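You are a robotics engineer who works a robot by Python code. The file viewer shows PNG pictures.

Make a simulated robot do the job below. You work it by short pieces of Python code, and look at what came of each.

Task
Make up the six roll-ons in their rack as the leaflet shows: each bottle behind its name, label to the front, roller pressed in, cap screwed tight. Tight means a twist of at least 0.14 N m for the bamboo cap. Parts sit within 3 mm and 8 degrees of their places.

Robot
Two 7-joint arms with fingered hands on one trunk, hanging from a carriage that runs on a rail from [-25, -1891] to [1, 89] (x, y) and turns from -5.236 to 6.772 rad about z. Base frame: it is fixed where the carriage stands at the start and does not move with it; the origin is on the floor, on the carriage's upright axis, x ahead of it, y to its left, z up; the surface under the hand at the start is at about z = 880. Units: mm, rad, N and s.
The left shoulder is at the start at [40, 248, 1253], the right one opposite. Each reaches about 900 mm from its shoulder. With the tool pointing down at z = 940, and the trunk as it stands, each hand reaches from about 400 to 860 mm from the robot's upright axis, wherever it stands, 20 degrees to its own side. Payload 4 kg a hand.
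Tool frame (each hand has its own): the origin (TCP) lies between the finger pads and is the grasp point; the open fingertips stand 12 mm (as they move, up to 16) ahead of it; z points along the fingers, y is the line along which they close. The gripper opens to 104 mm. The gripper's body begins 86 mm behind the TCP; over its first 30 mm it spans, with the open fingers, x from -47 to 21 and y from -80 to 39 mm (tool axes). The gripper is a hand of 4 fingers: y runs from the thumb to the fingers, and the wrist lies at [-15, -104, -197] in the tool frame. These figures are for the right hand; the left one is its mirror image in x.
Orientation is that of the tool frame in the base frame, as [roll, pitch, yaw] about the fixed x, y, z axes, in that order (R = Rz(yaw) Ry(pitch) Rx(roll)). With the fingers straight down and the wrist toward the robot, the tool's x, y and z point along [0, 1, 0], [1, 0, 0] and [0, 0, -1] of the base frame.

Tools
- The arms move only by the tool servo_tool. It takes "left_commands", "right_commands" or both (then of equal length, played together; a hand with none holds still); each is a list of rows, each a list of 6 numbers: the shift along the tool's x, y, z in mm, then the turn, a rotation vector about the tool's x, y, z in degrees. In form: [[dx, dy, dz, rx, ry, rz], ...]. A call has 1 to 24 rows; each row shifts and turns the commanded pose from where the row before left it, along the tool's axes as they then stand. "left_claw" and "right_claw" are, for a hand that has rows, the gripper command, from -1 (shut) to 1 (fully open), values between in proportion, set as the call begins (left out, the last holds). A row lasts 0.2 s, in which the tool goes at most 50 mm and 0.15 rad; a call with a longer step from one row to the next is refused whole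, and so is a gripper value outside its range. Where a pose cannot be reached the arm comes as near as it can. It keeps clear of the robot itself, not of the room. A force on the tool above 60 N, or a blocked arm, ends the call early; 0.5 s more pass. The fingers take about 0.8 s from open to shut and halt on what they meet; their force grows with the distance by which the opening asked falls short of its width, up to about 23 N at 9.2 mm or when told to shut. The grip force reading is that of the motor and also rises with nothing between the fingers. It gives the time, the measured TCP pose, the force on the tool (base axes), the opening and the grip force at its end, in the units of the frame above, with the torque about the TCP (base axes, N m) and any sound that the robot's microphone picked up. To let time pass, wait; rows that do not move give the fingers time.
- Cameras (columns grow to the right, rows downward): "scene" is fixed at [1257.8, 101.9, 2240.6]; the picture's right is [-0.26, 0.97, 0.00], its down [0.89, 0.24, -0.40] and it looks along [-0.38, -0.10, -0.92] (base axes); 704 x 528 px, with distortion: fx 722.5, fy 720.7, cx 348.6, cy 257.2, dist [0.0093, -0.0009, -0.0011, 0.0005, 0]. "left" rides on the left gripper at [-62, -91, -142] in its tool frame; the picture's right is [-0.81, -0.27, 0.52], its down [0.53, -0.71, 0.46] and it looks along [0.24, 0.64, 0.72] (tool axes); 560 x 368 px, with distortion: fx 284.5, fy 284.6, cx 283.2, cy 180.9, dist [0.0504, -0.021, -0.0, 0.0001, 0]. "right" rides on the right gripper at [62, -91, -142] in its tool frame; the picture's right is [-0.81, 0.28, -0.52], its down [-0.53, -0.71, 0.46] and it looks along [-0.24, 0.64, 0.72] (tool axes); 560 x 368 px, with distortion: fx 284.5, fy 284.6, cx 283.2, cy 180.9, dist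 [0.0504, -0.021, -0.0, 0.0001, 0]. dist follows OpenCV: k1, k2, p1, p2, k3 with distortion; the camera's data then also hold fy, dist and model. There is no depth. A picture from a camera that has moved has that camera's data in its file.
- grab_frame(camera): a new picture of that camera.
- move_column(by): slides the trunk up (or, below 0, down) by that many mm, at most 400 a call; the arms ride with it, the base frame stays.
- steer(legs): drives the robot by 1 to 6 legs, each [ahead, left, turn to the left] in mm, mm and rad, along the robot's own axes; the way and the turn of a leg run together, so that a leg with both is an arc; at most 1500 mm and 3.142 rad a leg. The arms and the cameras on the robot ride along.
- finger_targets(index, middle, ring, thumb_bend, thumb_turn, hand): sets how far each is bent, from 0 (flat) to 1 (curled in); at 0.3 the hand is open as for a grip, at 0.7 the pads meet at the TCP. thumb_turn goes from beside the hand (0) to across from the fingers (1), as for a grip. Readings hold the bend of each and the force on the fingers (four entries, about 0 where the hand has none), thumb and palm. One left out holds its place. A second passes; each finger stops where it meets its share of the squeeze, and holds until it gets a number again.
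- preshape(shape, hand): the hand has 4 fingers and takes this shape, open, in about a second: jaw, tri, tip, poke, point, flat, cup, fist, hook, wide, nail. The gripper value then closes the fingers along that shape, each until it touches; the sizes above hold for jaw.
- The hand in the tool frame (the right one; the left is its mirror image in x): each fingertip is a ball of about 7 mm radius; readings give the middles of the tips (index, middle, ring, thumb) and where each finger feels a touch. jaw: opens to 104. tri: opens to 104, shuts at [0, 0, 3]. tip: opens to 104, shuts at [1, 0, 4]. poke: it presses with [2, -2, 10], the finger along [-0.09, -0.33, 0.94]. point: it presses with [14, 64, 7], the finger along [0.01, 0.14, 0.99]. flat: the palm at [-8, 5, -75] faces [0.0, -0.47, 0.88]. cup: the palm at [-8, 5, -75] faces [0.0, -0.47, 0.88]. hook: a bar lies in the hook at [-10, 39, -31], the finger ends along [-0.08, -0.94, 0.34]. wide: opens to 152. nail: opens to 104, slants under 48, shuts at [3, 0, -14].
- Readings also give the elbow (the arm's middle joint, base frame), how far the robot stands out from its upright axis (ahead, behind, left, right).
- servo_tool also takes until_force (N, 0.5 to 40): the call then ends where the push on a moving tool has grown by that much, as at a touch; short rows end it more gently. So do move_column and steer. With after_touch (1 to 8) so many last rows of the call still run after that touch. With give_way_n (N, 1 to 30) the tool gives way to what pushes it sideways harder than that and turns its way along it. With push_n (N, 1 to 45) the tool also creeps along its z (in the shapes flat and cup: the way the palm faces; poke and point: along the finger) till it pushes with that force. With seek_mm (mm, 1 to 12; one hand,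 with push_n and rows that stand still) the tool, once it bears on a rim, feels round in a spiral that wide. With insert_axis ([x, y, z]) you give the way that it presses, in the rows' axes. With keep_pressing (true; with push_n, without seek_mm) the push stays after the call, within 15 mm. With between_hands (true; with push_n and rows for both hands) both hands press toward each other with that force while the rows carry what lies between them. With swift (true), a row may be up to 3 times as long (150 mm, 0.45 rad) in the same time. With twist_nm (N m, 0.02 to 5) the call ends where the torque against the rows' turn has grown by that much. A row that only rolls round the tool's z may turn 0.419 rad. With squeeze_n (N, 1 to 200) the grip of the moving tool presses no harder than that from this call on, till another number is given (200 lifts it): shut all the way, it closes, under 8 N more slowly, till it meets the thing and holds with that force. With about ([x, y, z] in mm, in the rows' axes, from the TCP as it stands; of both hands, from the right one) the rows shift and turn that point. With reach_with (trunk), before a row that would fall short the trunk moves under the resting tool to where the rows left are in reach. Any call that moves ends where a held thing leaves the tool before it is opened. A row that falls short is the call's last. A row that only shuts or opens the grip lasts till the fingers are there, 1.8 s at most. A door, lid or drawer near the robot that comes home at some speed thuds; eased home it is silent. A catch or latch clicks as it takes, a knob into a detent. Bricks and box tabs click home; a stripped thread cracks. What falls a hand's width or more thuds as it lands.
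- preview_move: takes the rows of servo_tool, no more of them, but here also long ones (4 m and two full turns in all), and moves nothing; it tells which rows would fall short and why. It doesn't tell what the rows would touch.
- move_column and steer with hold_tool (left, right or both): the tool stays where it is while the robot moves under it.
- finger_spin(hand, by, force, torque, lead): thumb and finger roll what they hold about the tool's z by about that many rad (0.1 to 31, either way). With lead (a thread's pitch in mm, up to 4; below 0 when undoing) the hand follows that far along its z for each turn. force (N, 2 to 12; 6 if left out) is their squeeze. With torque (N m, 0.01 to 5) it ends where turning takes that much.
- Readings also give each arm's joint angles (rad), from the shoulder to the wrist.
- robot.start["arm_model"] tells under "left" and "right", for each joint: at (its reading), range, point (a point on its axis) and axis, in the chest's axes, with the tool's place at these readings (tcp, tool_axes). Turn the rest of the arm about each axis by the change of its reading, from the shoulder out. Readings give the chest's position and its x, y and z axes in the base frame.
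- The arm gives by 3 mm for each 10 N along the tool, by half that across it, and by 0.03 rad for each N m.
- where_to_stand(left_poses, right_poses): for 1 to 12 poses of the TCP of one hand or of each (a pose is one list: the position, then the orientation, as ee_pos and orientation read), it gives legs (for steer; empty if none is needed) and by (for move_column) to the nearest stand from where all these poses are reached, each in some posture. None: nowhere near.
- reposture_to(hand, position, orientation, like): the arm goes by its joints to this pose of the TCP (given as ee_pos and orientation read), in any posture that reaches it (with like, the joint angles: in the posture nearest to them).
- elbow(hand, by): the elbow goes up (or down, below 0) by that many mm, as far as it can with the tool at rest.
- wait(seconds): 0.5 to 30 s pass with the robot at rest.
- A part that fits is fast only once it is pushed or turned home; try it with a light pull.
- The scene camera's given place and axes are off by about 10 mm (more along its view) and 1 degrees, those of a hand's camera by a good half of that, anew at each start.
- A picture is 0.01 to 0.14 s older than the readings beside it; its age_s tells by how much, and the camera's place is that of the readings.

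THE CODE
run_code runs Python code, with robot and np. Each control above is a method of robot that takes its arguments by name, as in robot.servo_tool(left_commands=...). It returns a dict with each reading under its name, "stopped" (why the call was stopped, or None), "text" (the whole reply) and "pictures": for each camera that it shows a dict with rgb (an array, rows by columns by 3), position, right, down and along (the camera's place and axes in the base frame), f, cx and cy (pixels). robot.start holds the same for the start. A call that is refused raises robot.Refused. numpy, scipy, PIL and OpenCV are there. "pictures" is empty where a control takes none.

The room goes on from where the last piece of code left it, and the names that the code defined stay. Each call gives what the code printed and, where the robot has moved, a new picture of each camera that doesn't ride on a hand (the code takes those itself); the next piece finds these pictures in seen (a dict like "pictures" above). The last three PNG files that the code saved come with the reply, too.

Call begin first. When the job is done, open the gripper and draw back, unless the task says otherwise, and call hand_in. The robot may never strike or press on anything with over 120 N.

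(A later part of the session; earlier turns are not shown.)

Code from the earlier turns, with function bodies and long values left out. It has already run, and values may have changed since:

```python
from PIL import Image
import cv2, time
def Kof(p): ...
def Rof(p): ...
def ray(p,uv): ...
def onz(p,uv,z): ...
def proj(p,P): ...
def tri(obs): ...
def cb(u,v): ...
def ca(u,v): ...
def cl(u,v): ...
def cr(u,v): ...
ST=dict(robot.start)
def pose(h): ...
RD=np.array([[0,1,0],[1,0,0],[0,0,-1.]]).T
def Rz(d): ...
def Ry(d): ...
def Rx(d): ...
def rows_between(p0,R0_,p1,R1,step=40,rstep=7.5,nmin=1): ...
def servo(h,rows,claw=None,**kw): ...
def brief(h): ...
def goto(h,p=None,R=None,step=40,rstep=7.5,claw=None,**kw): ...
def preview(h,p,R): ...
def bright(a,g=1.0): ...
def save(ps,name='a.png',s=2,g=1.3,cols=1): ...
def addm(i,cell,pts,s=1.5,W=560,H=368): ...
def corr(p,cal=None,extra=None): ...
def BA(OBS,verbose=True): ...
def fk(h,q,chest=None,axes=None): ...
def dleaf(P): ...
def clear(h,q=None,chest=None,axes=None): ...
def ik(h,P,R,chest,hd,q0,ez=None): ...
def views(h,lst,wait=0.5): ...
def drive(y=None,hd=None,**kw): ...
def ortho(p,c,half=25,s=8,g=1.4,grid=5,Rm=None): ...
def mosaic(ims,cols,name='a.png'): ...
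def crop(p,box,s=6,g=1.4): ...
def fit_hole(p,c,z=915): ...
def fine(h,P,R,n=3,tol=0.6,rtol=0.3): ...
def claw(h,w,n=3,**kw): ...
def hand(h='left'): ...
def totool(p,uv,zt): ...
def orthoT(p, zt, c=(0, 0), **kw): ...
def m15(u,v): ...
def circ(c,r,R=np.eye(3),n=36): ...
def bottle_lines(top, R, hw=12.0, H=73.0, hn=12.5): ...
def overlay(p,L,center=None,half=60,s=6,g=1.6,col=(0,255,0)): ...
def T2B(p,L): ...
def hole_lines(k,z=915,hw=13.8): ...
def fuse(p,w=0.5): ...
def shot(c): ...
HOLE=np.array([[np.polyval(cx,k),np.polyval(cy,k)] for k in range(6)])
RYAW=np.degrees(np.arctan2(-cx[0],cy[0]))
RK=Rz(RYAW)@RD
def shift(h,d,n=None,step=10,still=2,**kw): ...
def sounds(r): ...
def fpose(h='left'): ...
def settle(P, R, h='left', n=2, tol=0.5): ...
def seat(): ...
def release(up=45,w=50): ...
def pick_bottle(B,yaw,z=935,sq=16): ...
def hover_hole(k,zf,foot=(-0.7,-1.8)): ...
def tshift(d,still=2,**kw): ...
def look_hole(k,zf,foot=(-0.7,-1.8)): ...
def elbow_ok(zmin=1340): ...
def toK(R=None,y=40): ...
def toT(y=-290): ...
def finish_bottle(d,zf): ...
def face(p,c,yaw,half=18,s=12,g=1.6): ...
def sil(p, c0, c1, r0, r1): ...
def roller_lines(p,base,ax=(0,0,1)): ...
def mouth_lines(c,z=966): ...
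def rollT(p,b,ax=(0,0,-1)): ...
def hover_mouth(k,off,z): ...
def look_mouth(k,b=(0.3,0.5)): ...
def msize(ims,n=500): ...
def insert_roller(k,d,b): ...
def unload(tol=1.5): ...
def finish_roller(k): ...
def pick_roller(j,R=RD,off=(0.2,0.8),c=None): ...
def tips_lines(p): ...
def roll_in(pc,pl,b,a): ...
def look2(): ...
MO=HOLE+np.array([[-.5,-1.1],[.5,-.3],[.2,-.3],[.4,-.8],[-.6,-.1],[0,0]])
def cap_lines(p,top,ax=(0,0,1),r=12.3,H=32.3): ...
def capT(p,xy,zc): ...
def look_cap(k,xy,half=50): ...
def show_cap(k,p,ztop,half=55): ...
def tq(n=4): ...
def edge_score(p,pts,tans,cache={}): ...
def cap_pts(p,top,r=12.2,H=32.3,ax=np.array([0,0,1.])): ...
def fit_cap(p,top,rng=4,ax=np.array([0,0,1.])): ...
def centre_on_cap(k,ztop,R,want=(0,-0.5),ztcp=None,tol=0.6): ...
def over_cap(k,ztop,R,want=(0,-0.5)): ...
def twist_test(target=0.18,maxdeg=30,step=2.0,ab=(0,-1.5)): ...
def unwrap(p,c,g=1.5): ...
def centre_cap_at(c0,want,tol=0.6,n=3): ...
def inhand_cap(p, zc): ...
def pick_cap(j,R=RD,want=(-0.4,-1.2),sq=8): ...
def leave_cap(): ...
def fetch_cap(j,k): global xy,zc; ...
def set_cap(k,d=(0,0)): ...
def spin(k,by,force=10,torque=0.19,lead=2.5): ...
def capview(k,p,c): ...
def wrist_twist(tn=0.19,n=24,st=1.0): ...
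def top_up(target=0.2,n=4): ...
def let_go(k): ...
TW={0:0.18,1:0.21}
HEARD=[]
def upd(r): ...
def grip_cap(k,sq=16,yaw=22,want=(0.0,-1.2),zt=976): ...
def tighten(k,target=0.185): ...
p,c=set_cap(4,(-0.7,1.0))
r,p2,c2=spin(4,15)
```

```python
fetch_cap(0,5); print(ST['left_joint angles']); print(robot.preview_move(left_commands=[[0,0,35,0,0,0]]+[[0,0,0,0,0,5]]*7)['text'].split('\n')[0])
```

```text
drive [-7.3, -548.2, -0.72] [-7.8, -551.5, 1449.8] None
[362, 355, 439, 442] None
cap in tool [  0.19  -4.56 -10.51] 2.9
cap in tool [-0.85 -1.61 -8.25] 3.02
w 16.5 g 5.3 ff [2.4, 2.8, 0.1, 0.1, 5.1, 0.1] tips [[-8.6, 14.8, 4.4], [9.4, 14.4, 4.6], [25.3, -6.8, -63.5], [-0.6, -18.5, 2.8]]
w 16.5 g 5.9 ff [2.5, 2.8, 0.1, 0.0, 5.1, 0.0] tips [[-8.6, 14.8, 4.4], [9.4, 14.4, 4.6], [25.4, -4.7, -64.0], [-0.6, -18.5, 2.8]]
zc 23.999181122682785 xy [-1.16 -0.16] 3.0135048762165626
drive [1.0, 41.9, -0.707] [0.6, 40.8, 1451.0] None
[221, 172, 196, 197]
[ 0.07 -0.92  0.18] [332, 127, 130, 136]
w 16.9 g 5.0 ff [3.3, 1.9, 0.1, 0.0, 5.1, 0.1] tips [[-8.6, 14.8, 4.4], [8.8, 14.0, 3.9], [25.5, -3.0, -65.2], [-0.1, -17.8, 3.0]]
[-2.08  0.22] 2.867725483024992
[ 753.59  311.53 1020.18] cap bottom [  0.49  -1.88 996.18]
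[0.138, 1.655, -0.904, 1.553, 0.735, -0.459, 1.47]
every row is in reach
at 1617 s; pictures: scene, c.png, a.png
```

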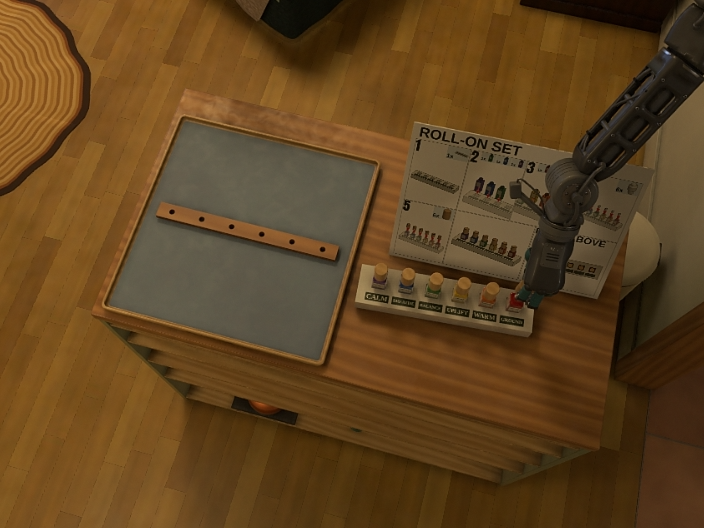

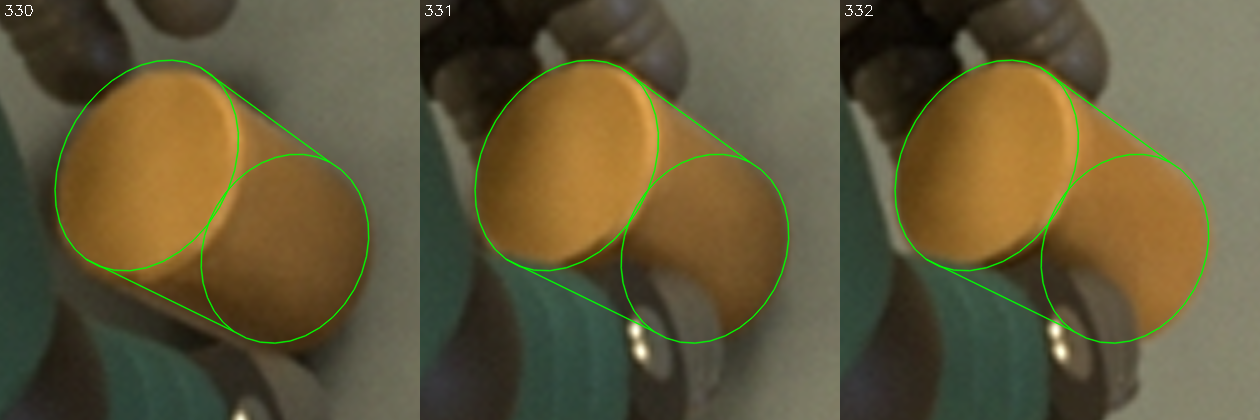

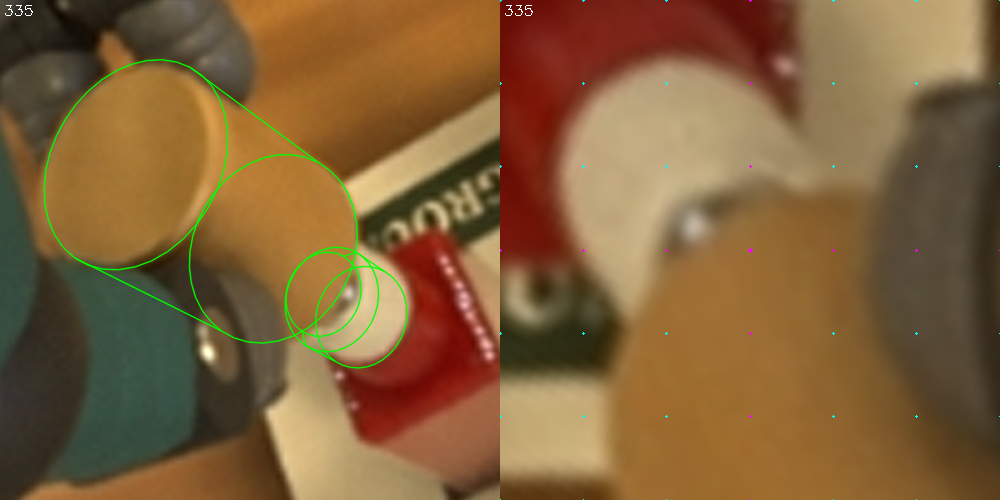

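```python
p,c=set_cap(5,(1.3,0.0))
r,p2,c2=spin(5,15)
mosaic([capview(5,p,c),capview(5,p2,c2)],2)
good=tighten(5)
```

```text
left p [753.8 313.6 985.3] rpy [-3.141, 0.002, 1.635] F [0.0, -0.7, 1.9] T [-0.02, -0.01, 0.0] w 16.8 g 6.7 elb [419.9, 436.1, 1427.4] stop stopped in row 14 (left hand): the force on the tool changed by as much as was asked; the commanded pose now lies on the row's line, as far along as the tool got
[753.71 313.24 985.37] cap bottom [  0.61  -0.17 961.38]
left p [755.2 312.8 983.7] rpy [-3.139, 0.0, 1.026] F [0.5, -0.8, 2.4] T [0.0, -0.02, 0.04] w 17.7 g 8.5 elb [419.6, 432.2, 1419.2] stop None
["left joints allow a turn about the tool's z of: [1.047, 0.0]"] [298, 117, 133, 132]
w 17.7 g 8.5 ff [5.0, 4.2, 0.0, 0.0, 7.9, 0.1] tips [[-8.0, 14.6, 3.7], [8.8, 14.0, 3.9], [25.5, -3.0, -65.2], [-0.1, -17.8, 3.0]]
cap in tool [-0.13 -1.13 -7.54] 2.73
['fingers rolled: 15.01', 'strokes: 26'] 54
left p [755.2 311.3 981.3] rpy [3.141, 0.0, 1.634] F [-0.2, 0.2, 0.4] T [-0.01, 0.04, 0.0] w 26.8 g 0.1 elb [420.9, 433.8, 1421.0] stop None
w 26.8 g 0.1 ff [0.1, 0.0, 0.0, 0.0, 0.0, 0.0] tips [[-0.8, 18.9, 4.0], [7.6, -2.7, -50.6], [24.5, -6.6, -59.0], [-0.1, -22.9, 3.6]]
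cap [ -0.35  -1.3  988.  ] in tool [-1.58 -2.64 -6.64] 2.75
cap in tool [ -1.97  -2.55 -10.74] 3.3
cap in tool [ -1.19  -1.43 -11.58] 3.29
cap in tool [  0.14  -0.94 -11.84] 3.2
w 17.5 g 10.6 ff [5.9, 4.8, 0.0, 0.1, 10.0, 0.0] tips [[-8.3, 13.6, 4.4], [9.3, 14.6, 3.0], [24.7, -5.8, -64.1], [0.0, -17.5, 2.9]]
[-0.01 -0.03 -0.01  0.45  0.7   0.1 ] [277, 97, 109, 113]
True
3.0 [-0.01  0.01  0.03 -0.05 -0.1  -0.1 ] [6.2, 4.7, 0.1, 0.0, 10.1, 0.1] [ -8.3  13.6   9.3  14.6  -0.6 -17.1] []
6.0 [-0.01  0.01  0.04 -0.15  0.6   0.45] [5.7, 4.2, 0.1, 0.1, 10.1, 0.0] [ -8.3  13.6   9.   14.4  -0.6 -17.1] []
9.0 [ 0.01 -0.04  0.1  -0.55  1.5  -0.35] [7.7, 7.0, 0.0, 0.0, 14.0, 0.0] [ -8.3  13.6   8.2  13.9  -0.6 -17.1] []
12.0 [-0.01 -0.02  0.15 -0.05  1.6  -0.25] [8.8, 8.7, 0.0, 0.1, 15.0, 0.0] [ -8.3  13.6  10.4  13.8  -0.7 -15.8] []
15.0 [ 0.02 -0.03  0.17  0.    1.1   0.2 ] [8.5, 10.0, 0.1, 0.0, 15.2, 0.0] [ -8.3  13.6   9.   15.   -0.7 -15.8] []
18.0 [ 0.01 -0.04  0.2  -0.15  1.05  0.35] [8.5, 10.3, 0.1, 0.0, 15.5, 0.1] [ -8.3  13.6   9.   15.   -0.7 -15.8] []
held [ 0.01 -0.02  0.19 -0.    0.67  0.08]
cap [ -0.8   -1.65 988.  ] 3.18
TW {0: 0.18, 1: 0.21, 2: 0.21, 3: 0.195, 4: 0.217, 5: 0.188} []
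at 1723 s; pictures: scene, a.png, b.png
```

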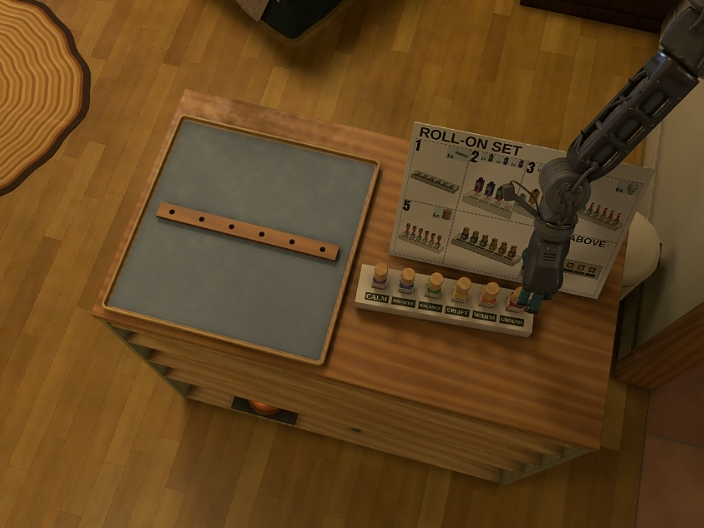

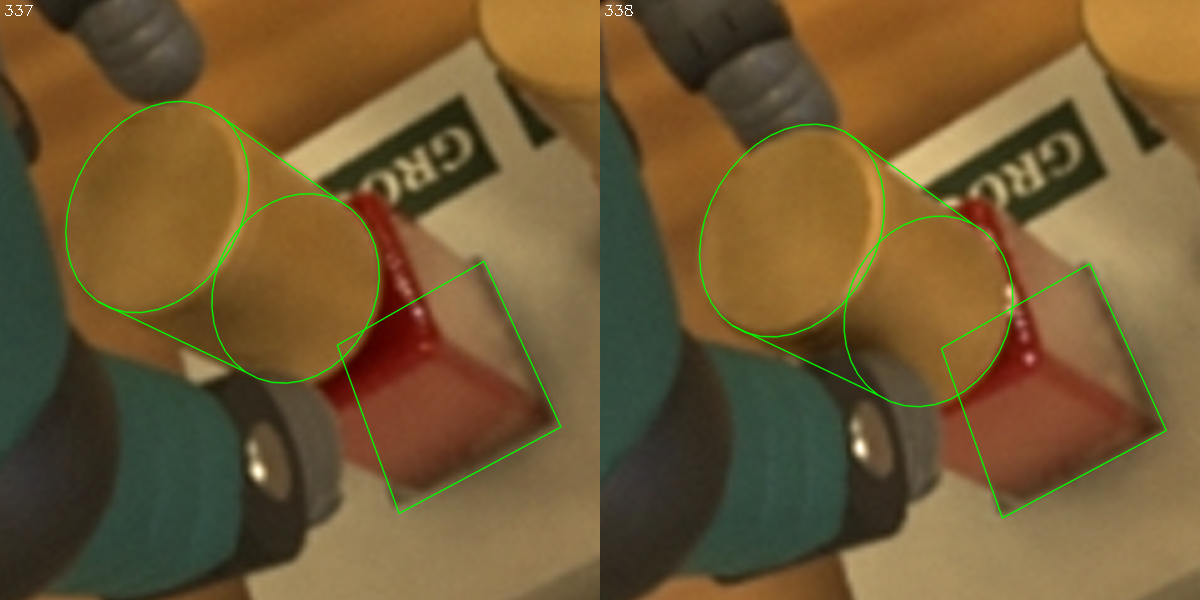

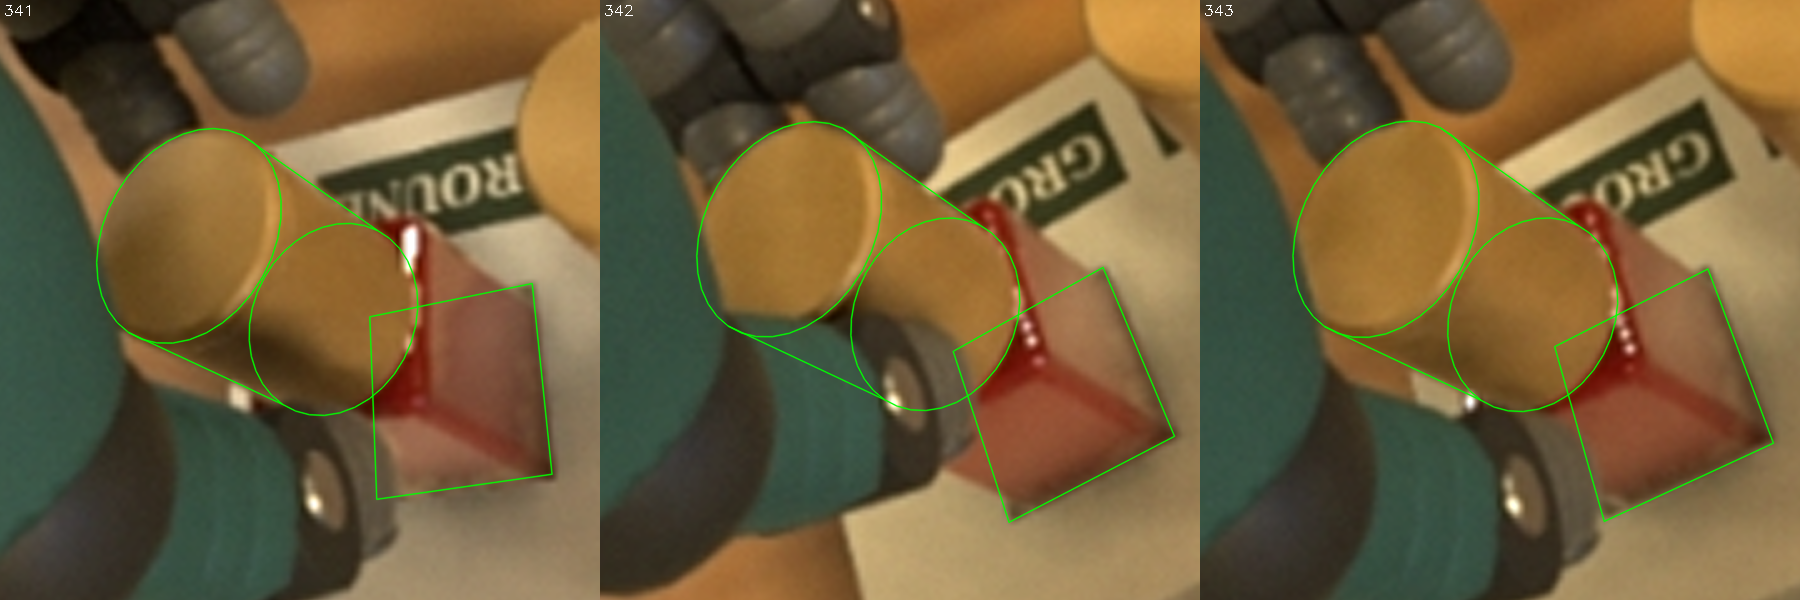

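```python
shift('left',[0,0,20]); good=tighten(0)
shift('left',[0,0,15])
def survey():
    out=views('left',[([765,105,1030],RK),([760,205,1030],RK),([755,305,1030],RK),([755,365,1030],RK)])
    return out
out=survey(); save(out,cols=2,s=1.5)
pairs=[(0,0),(1,1),(2,1),(3,2),(4,2),(5,3)]
for k,j in pairs:
    c,s=fit_cap(out[j],[*HOLE[k],988]); print(k,c[:2]-HOLE[k],round(s,2))
Rm=(Rz(RYAW)@[0,1,0],Rz(RYAW)@[1,0,0])
mosaic([ortho(out[j],[*HOLE[k],z],half=20,s=7,Rm=Rm,g=1.2) for z in (953,915) for k,j in pairs],6,'c.png')
```

```text
cap in tool [  0.78  -0.16 -11.82] 3.31
cap in tool [  0.81  -1.23 -12.62] 3.11
cap in tool [  0.71  -0.84 -12.13] 3.2
cap in tool [  1.07  -0.52 -11.31] 3.26
w 16.1 g 15.8 ff [6.9, 7.7, 0.1, 0.1, 13.6, 0.0] tips [[-10.5, 12.2, 3.7], [10.0, 15.9, 2.9], [25.1, -5.4, -64.3], [-0.4, -16.3, 2.1]]
[ 0.01 -0.02 -0.02  0.9  -0.05 -0.2 ] [154, 77, 125, 128]
True
3.0 [-0.03  0.01 -0.02  0.25  0.1   0.65] [7.6, 7.6, 0.1, 0.1, 13.6, 0.0] [ -8.7  12.5  10.   15.9  -1.3 -15.9] []
6.0 [ 0.01  0.01  0.04  0.95 -0.3   0.65] [5.4, 5.4, 0.0, 0.1, 9.9, 0.0] [ -8.5  11.8   8.5  16.4  -0.4 -17.7] []
9.0 [-0.01  0.02  0.04  0.1  -0.65 -0.05] [7.0, 8.5, 0.0, 0.0, 14.5, 0.0] [ -7.7  11.2   7.4  16.3  -0.2 -17.2] []
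12.0 [ 0.   -0.01  0.12  0.45 -0.95 -0.5 ] [7.6, 8.7, 0.0, 0.1, 15.3, 0.0] [ -7.7  11.2   7.4  16.3  -0.8 -17.6] []
15.0 [ 0.01  0.01  0.14 -0.15 -1.65  0.  ] [6.1, 9.8, 0.0, 0.0, 16.5, 0.1] [ -9.7  10.7   7.4  16.3  -0.2 -15. ] []
18.0 [-0.01 -0.01  0.17 -0.15 -1.85 -0.25] [5.6, 10.9, 0.1, 0.1, 17.0, 0.1] [ -9.7  10.7   7.4  16.3  -1.9 -15.8] []
21.0 [ 0.    0.01  0.19  0.75 -3.05 -1.25] [4.6, 11.9, 0.0, 0.0, 15.6, 0.0] [ -9.6  10.1   8.2  15.5  -1.3 -14.6] []
held [-0.01 -0.01  0.04  0.17 -3.9  -0.57]
24.0 [-0.01 -0.01 -0.04  0.45 -4.25 -0.3 ] [2.6, 11.7, 0.0, 0.0, 11.9, 0.1] [ -7.9   6.    7.2  15.4  -0.2 -11.7] []
abort
cap [  0.8    0.65 988.  ] 3.18
TW {0: None, 1: 0.21, 2: 0.21, 3: 0.195, 4: 0.217, 5: 0.188} []
350 [ 763.9  106.1 1029.4] [ 0.44  1.18 -0.75  1.55  0.56 -1.03  1.3 ] [208, 123, 141, 146]
351 [ 759.   203.5 1029.6] [ 0.24  1.45 -0.75  1.61  0.68 -0.79  1.37] [273, 132, 138, 143]
352 [ 756.9  306.3 1032.2] [ 0.11  1.67 -0.85  1.57  0.76 -0.48  1.45] [337, 136, 138, 143]
353 [ 754.8  363.7 1027.6] [ 0.07  1.74 -0.95  1.5   0.78 -0.3   1.49] [356, 134, 134, 140]
0 [ 0.15 -0.5 ] 3.53
1 [ 0.   -0.65] 3.36
2 [-0.65 -1.  ] 3.45
3 [-0.8 -0.7] 3.03
4 [-0.3 -1.5] 3.19
5 [-0.5 -1.2] 3.37
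at 1770 s; pictures: scene, b.png, a.png, c.png
```

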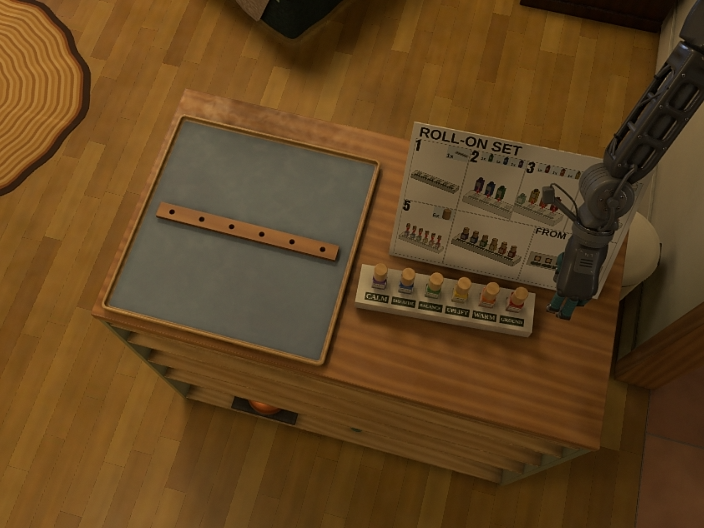

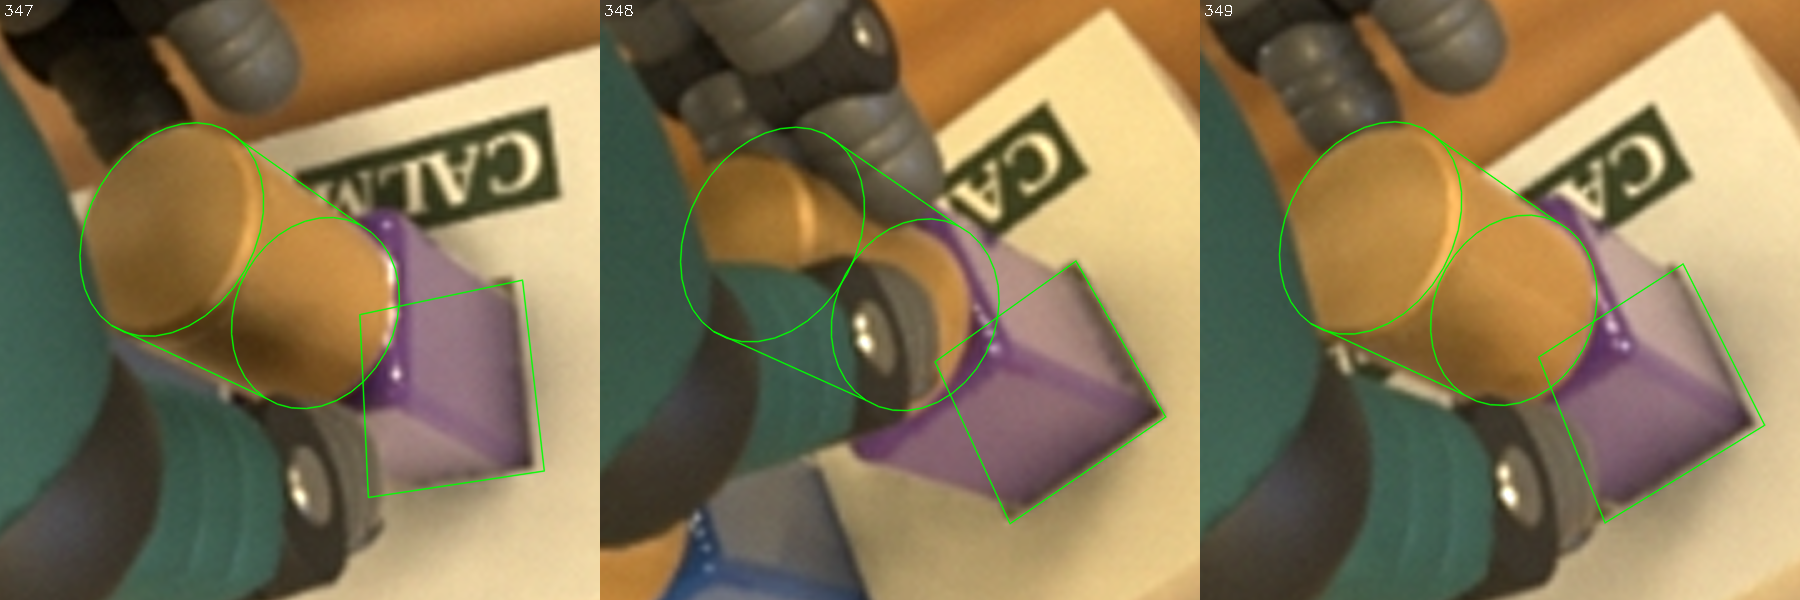

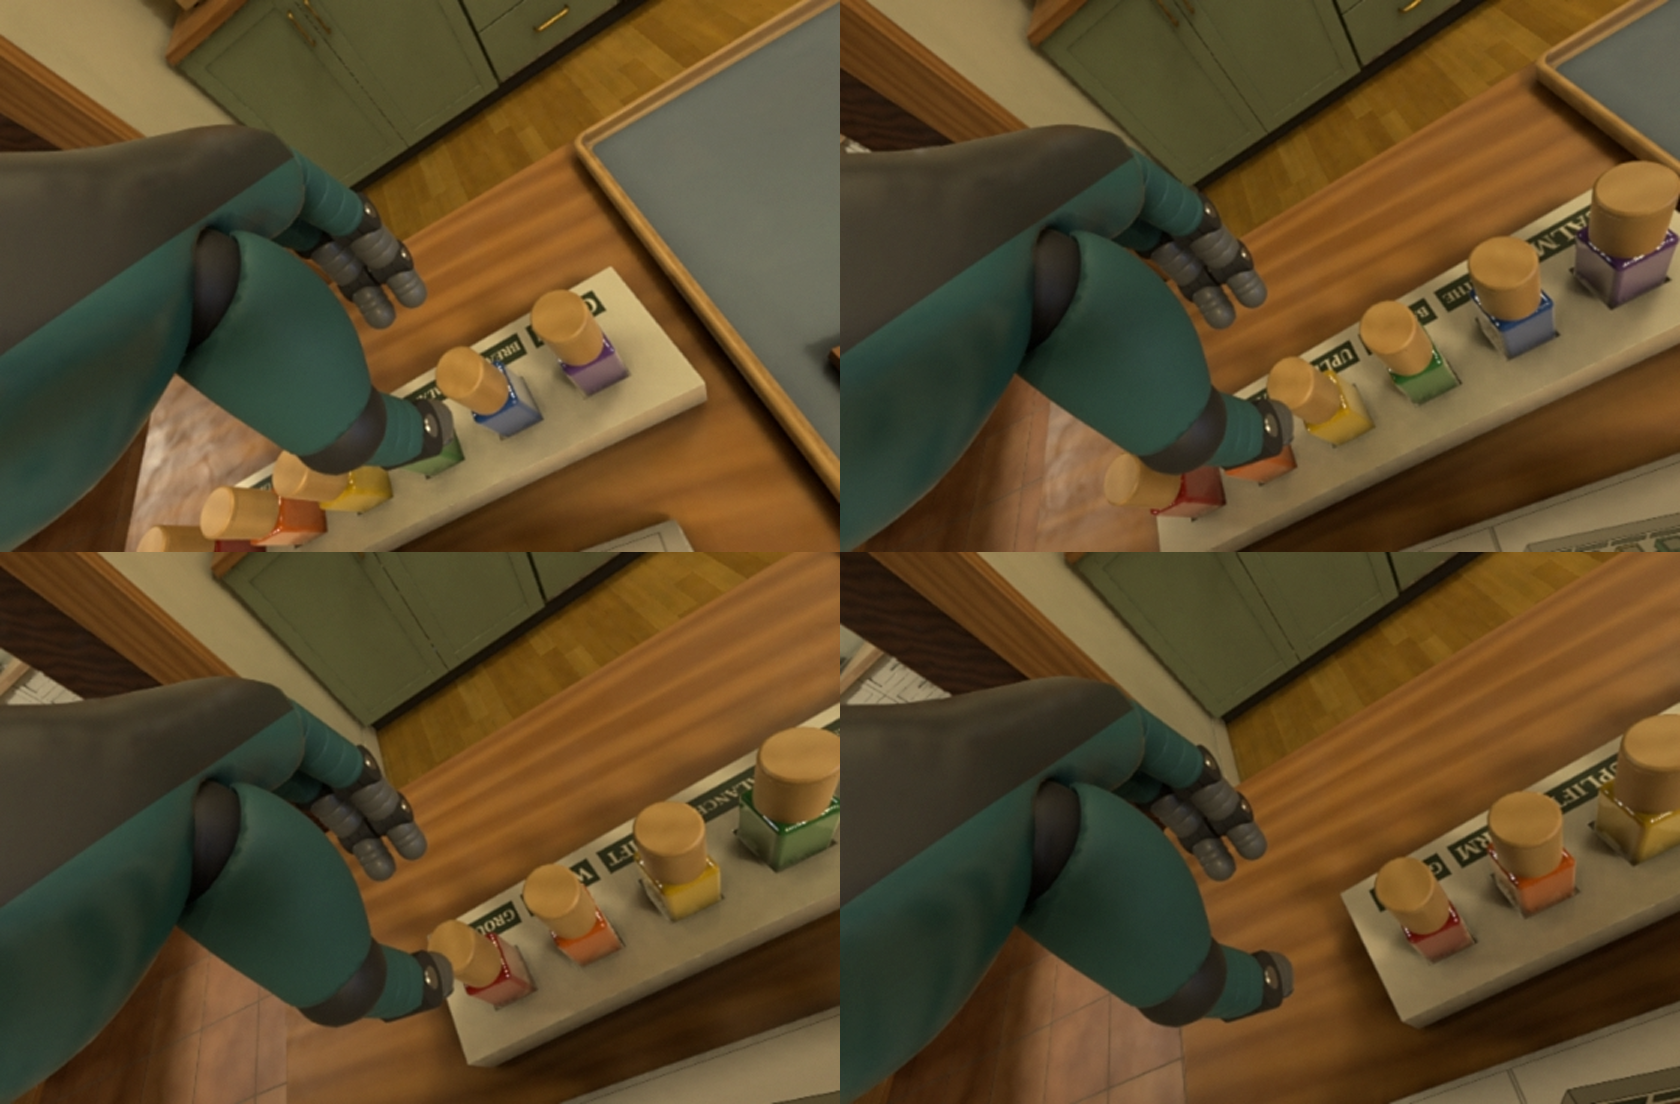

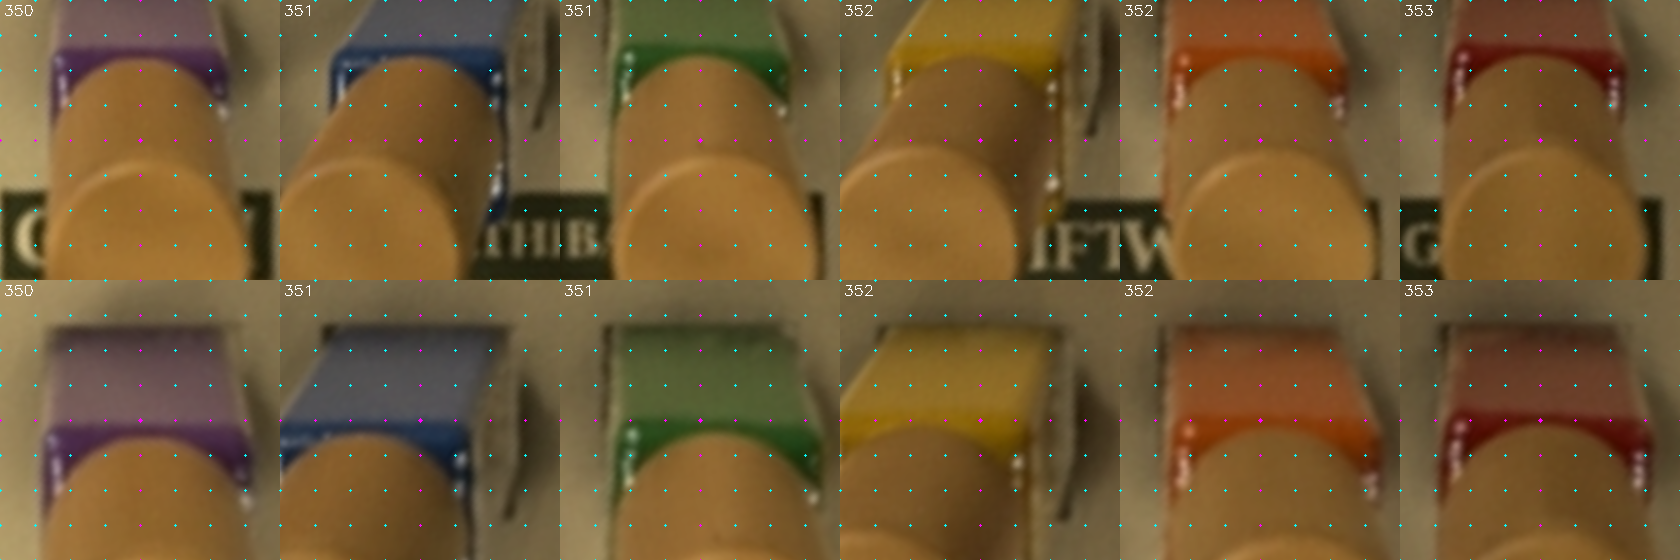

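```python
MO[0]=HOLE[0]+[0.1,-0.4]
goto('left',[770,60,1035],RK); elbow_ok(1350)
R=Rz(18)@RD; claw('left',38,n=3)
P=np.array([*MO[0],976])-R@[-0.3,-1.2,0]
goto('left',[P[0],P[1],1005],R,rstep=6); goto('left',P,R,step=4,until_force=3); upd(robot.wait(seconds=0.5))
for i in range(3):
    p4,c4=centre_on_cap(0,988,R,(-0.3,-1.2),ztcp=976,tol=0.45); e=p4['tR'].T@(c4-p4['tp'])
    if abs(e[0]+0.3)<0.5: break
claw('left',0,n=7,squeeze_n=16); hand(); print(tq(2),clear('left'))
tw=twist_test(target=0.18,maxdeg=30,step=2.5,ab=(0.0,-1.5)); TW[0]=tw
p5=shot('left'); p6,c6=let_go(0); print(TW,HEARD)
mosaic([capview(0,p4,c4),capview(0,p5,c4),capview(0,p6,c6)],3,'b.png')
```

```text
elbow raised 1309.9 [477.8, 335.4, 1369.5]
cap in tool [ -1.94  -1.39 -12.34] 3.43
cap in tool [ -1.18  -1.53 -12.7 ] 3.3
cap in tool [ -0.42  -1.5  -11.72] 3.4
w 17.0 g 13.6 ff [6.0, 6.4, 0.1, 0.1, 12.2, 0.0] tips [[-9.2, 13.9, 3.6], [8.7, 14.2, 3.5], [24.5, -6.5, -64.2], [-0.2, -18.2, 2.9]]
[-0.02  0.01 -0.01 -0.45  0.2  -0.25] [194, 103, 124, 127]
2.5 [-0.01 -0.04  0.02 -0.1   0.85 -0.35] [6.1, 6.6, 0.0, 0.1, 12.3, 0.0] [ -9.2  13.9   8.7  14.2  -1.3 -17.6] []
5.0 [ 0.    0.02  0.09 -0.75  0.4   0.4 ] [7.6, 9.2, 0.0, 0.1, 15.5, 0.0] [ -9.2  13.9   8.7  14.2  -1.3 -17. ] []
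7.5 [ 0.    0.    0.14 -0.5   2.    0.6 ] [7.6, 10.7, 0.1, 0.0, 16.1, 0.1] [ -9.2  13.9   8.7  14.2  -2.  -16.8] []
10.0 [ 0.01  0.03  0.17 -2.    0.05  0.25] [7.0, 10.7, 0.0, 0.0, 17.8, 0.0] [ -9.2  13.9   8.7  14.2  -1.5 -17.6] []
12.5 [ 0.01  0.01  0.14 -0.75  0.45  0.6 ] [5.9, 10.8, 0.0, 0.0, 16.3, 0.0] [ -9.2  13.9   8.7  14.2   0.1 -18.6] []
15.0 [ 0.02 -0.01  0.09 -1.25  0.85 -0.35] [6.1, 8.9, 0.0, 0.0, 14.7, 0.0] [ -9.4  13.2   8.7  14.2   2.2 -17. ] []
17.5 [ 0.01 -0.    0.01  0.25  0.05  0.15] [8.3, 7.8, 0.0, 0.0, 15.6, 0.1] [ -8.6  14.4   8.7  14.2   0.3 -17.4] []
20.0 [-0.02 -0.01  0.06 -0.2   0.25  0.35] [8.5, 7.8, 0.0, 0.1, 15.5, 0.0] [ -8.6  14.4   8.7  14.2  -0.6 -17.3] []
22.5 [ 0.01  0.01  0.03 -0.35  0.65 -0.25] [9.1, 8.2, 0.1, 0.1, 15.7, 0.0] [ -8.6  14.4   9.6  12.6  -0.6 -17.3] []
25.0 [ 0.01  0.01  0.09 -0.25  0.95  0.6 ] [8.9, 8.5, 0.1, 0.1, 16.1, 0.0] [ -7.9  14.6   9.6  12.6  -0.6 -17.3] []
27.5 [ 0.03 -0.02  0.2  -1.25  2.    0.2 ] [8.8, 10.7, 0.0, 0.0, 17.1, 0.0] [ -7.9  14.6   8.9  13.8  -0.6 -17.3] []
held [ 0.01 -0.03  0.2  -1.15  2.15  0.78]
cap [ -0.2   -0.35 988.  ] 3.41
{0: np.float64(0.205), 1: 0.21, 2: 0.21, 3: 0.195, 4: 0.217, 5: 0.188} []
at 1813 s; pictures: scene, b.png
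```

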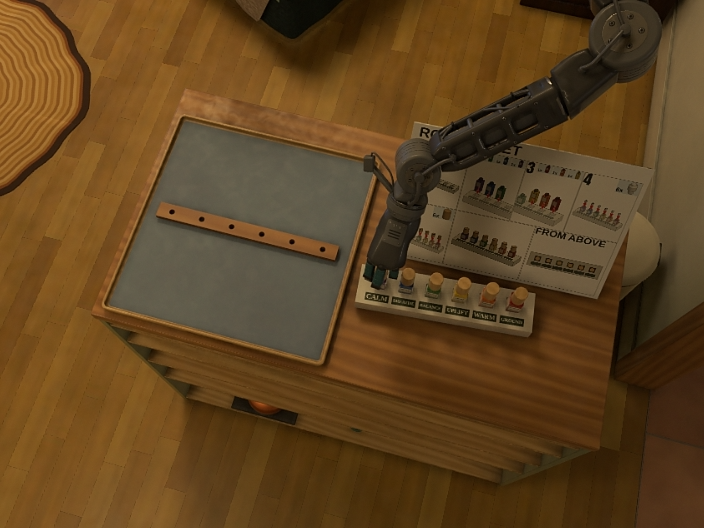

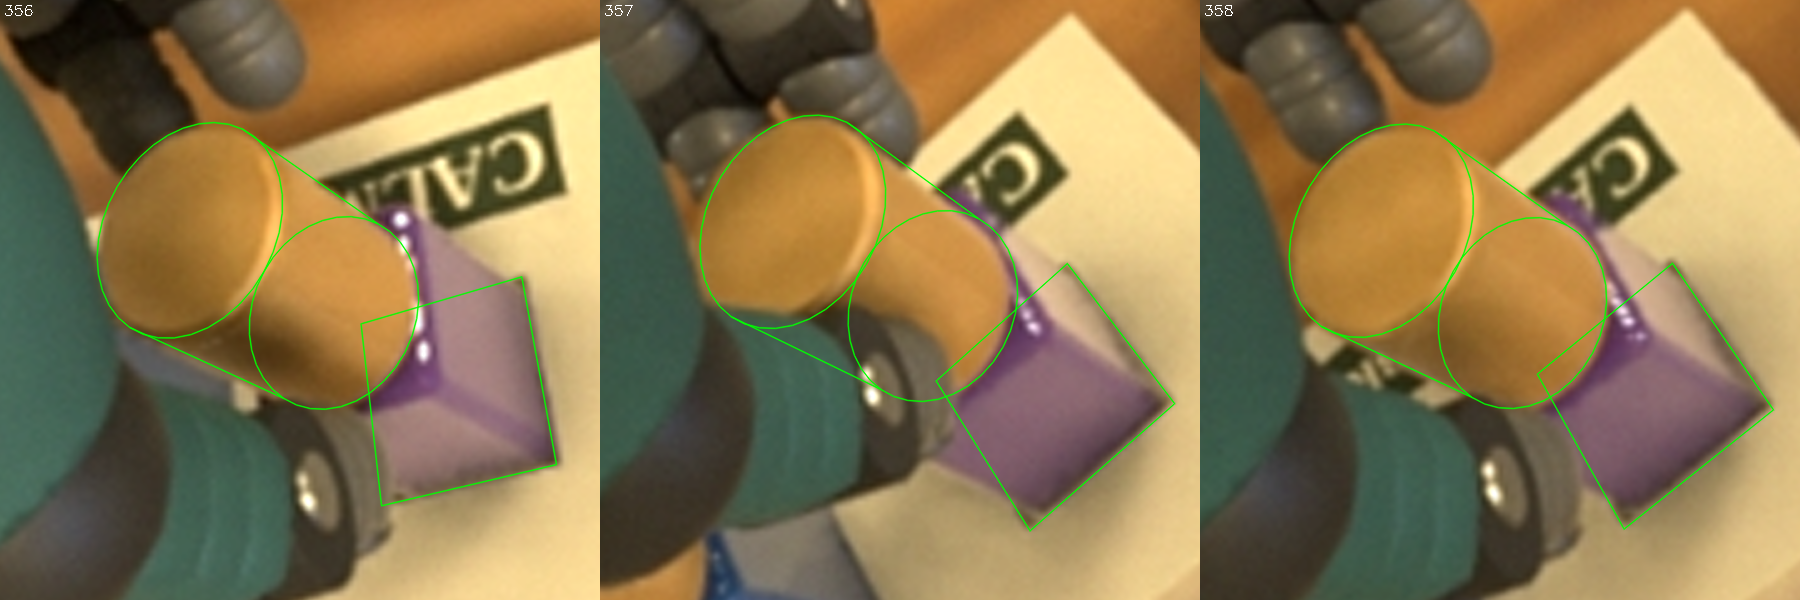

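```python
print(pose('left'))
shift('left',[0,0,25])
print(pose('left'))
import inspect
```

```text
(array([ 772.7,   51. , 1017.2]), array([[ 0.11,  0.99, -0.  ],
       [ 0.99, -0.11,  0.  ],
       [ 0.  , -0.  , -1.  ]]))
(array([ 774.7,   50.2, 1042.1]), array([[ 0.11,  0.99, -0.  ],
       [ 0.99, -0.11,  0.  ],
       [ 0.  , -0.  , -1.  ]]))
at 1814 s; pictures: scene
```

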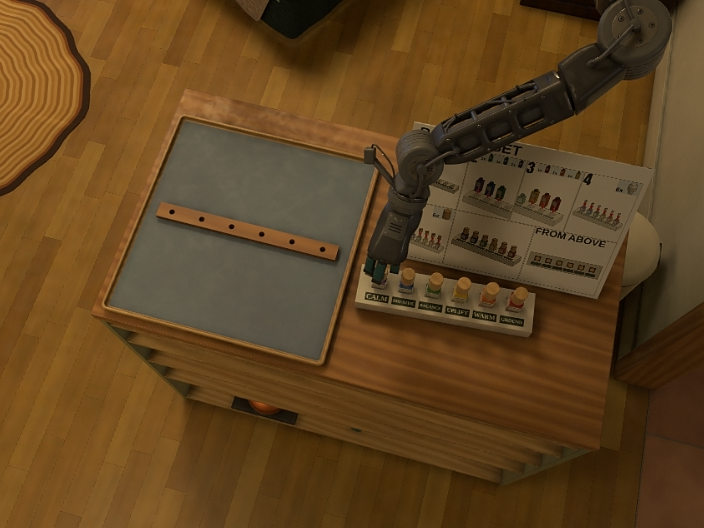

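```python
shift('left',[0,0,10])
goto('left',[765,105,1050],RK)
SV2=survey()
save(SV2,'a.png',s=2,g=1.3,cols=2)
for k in range(6):
    res=[]
    for p in SV2:
        uv=np.array(proj(p,np.array([HOLE[k][0],HOLE[k][1],975.]))).ravel()
        if 30<uv[0]<530 and 30<uv[1]<340:
            c,s=fit_cap(p,[HOLE[k][0],HOLE[k][1],988.])
            res.append((np.round(c[:2]-HOLE[k],1).tolist(),round(float(s),1)))
    print(k,res)
print(HEARD)
```

```text
359 [ 766.9  106.1 1029.5] [ 0.94  1.27 -1.39  1.54  0.67 -0.94  1.45] [242, 136, 143, 149]
360 [ 760.5  204.4 1028.4] [ 0.84  1.48 -1.41  1.61  0.7  -0.75  1.44] [284, 134, 138, 144]
361 [ 754.4  306.  1028. ] [ 0.76  1.65 -1.45  1.58  0.76 -0.51  1.38] [327, 131, 134, 139]
362 [ 754.5  363.3 1032.9] [ 0.71  1.71 -1.48  1.51  0.87 -0.38  1.28] [344, 134, 137, 142]
0 [([0.1, -0.5], 3.5), ([-0.1, 0.5], 2.9)]
1 [([0.1, -0.7], 3.6), ([-0.1, -0.7], 3.3)]
2 [([-2.4, 3.4], 2.1), ([-0.1, -1.2], 3.4), ([-0.7, 1.0], 3.3)]
3 [([-0.5, -0.5], 2.8), ([-0.6, -0.8], 3.0), ([-1.0, -0.3], 3.1)]
4 [([-0.6, -4.3], 1.9), ([-0.4, -1.4], 3.2), ([-0.4, -0.5], 3.1)]
5 [([-0.6, 0.5], 2.3), ([-0.2, -0.6], 3.2), ([-0.4, -0.4], 3.4)]
[]
at 1821 s; pictures: scene
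```

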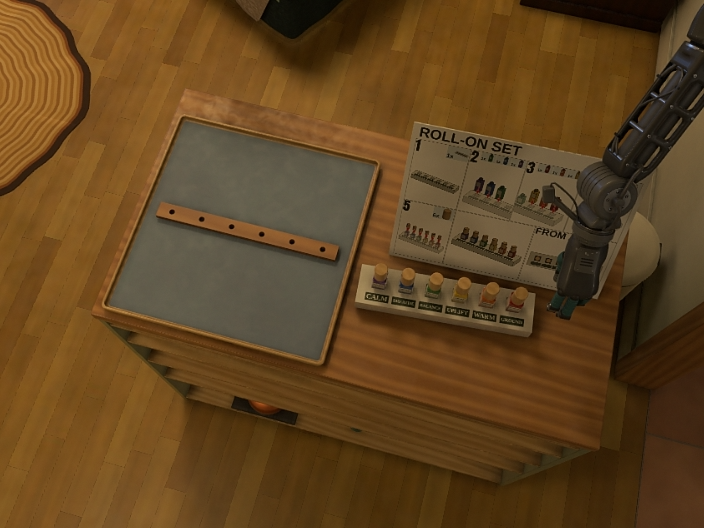

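```python
import os
save(SV2,'final_sv.png',s=2,g=1.3,cols=2)
im=seen['scene']['rgb'][250:345,345:545]
Image.fromarray(cv2.resize(bright(im,1.5),None,fx=6,fy=6,interpolation=cv2.INTER_CUBIC)).save('final_scene.png')
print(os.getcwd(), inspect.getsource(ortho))
```

```text
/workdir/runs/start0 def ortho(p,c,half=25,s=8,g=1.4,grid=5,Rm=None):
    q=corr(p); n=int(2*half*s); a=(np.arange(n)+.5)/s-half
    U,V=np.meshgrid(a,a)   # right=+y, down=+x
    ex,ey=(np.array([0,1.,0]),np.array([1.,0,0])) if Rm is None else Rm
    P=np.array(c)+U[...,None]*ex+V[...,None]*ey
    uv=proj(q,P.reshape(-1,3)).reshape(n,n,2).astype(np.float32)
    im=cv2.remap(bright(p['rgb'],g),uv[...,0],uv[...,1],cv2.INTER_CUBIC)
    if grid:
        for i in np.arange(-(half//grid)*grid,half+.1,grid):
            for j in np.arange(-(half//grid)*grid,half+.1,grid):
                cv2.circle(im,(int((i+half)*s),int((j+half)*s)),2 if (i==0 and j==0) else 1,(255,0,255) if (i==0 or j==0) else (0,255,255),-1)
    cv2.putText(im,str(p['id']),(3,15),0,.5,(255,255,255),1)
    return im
at 1821 s; pictures: final_scene.png
```

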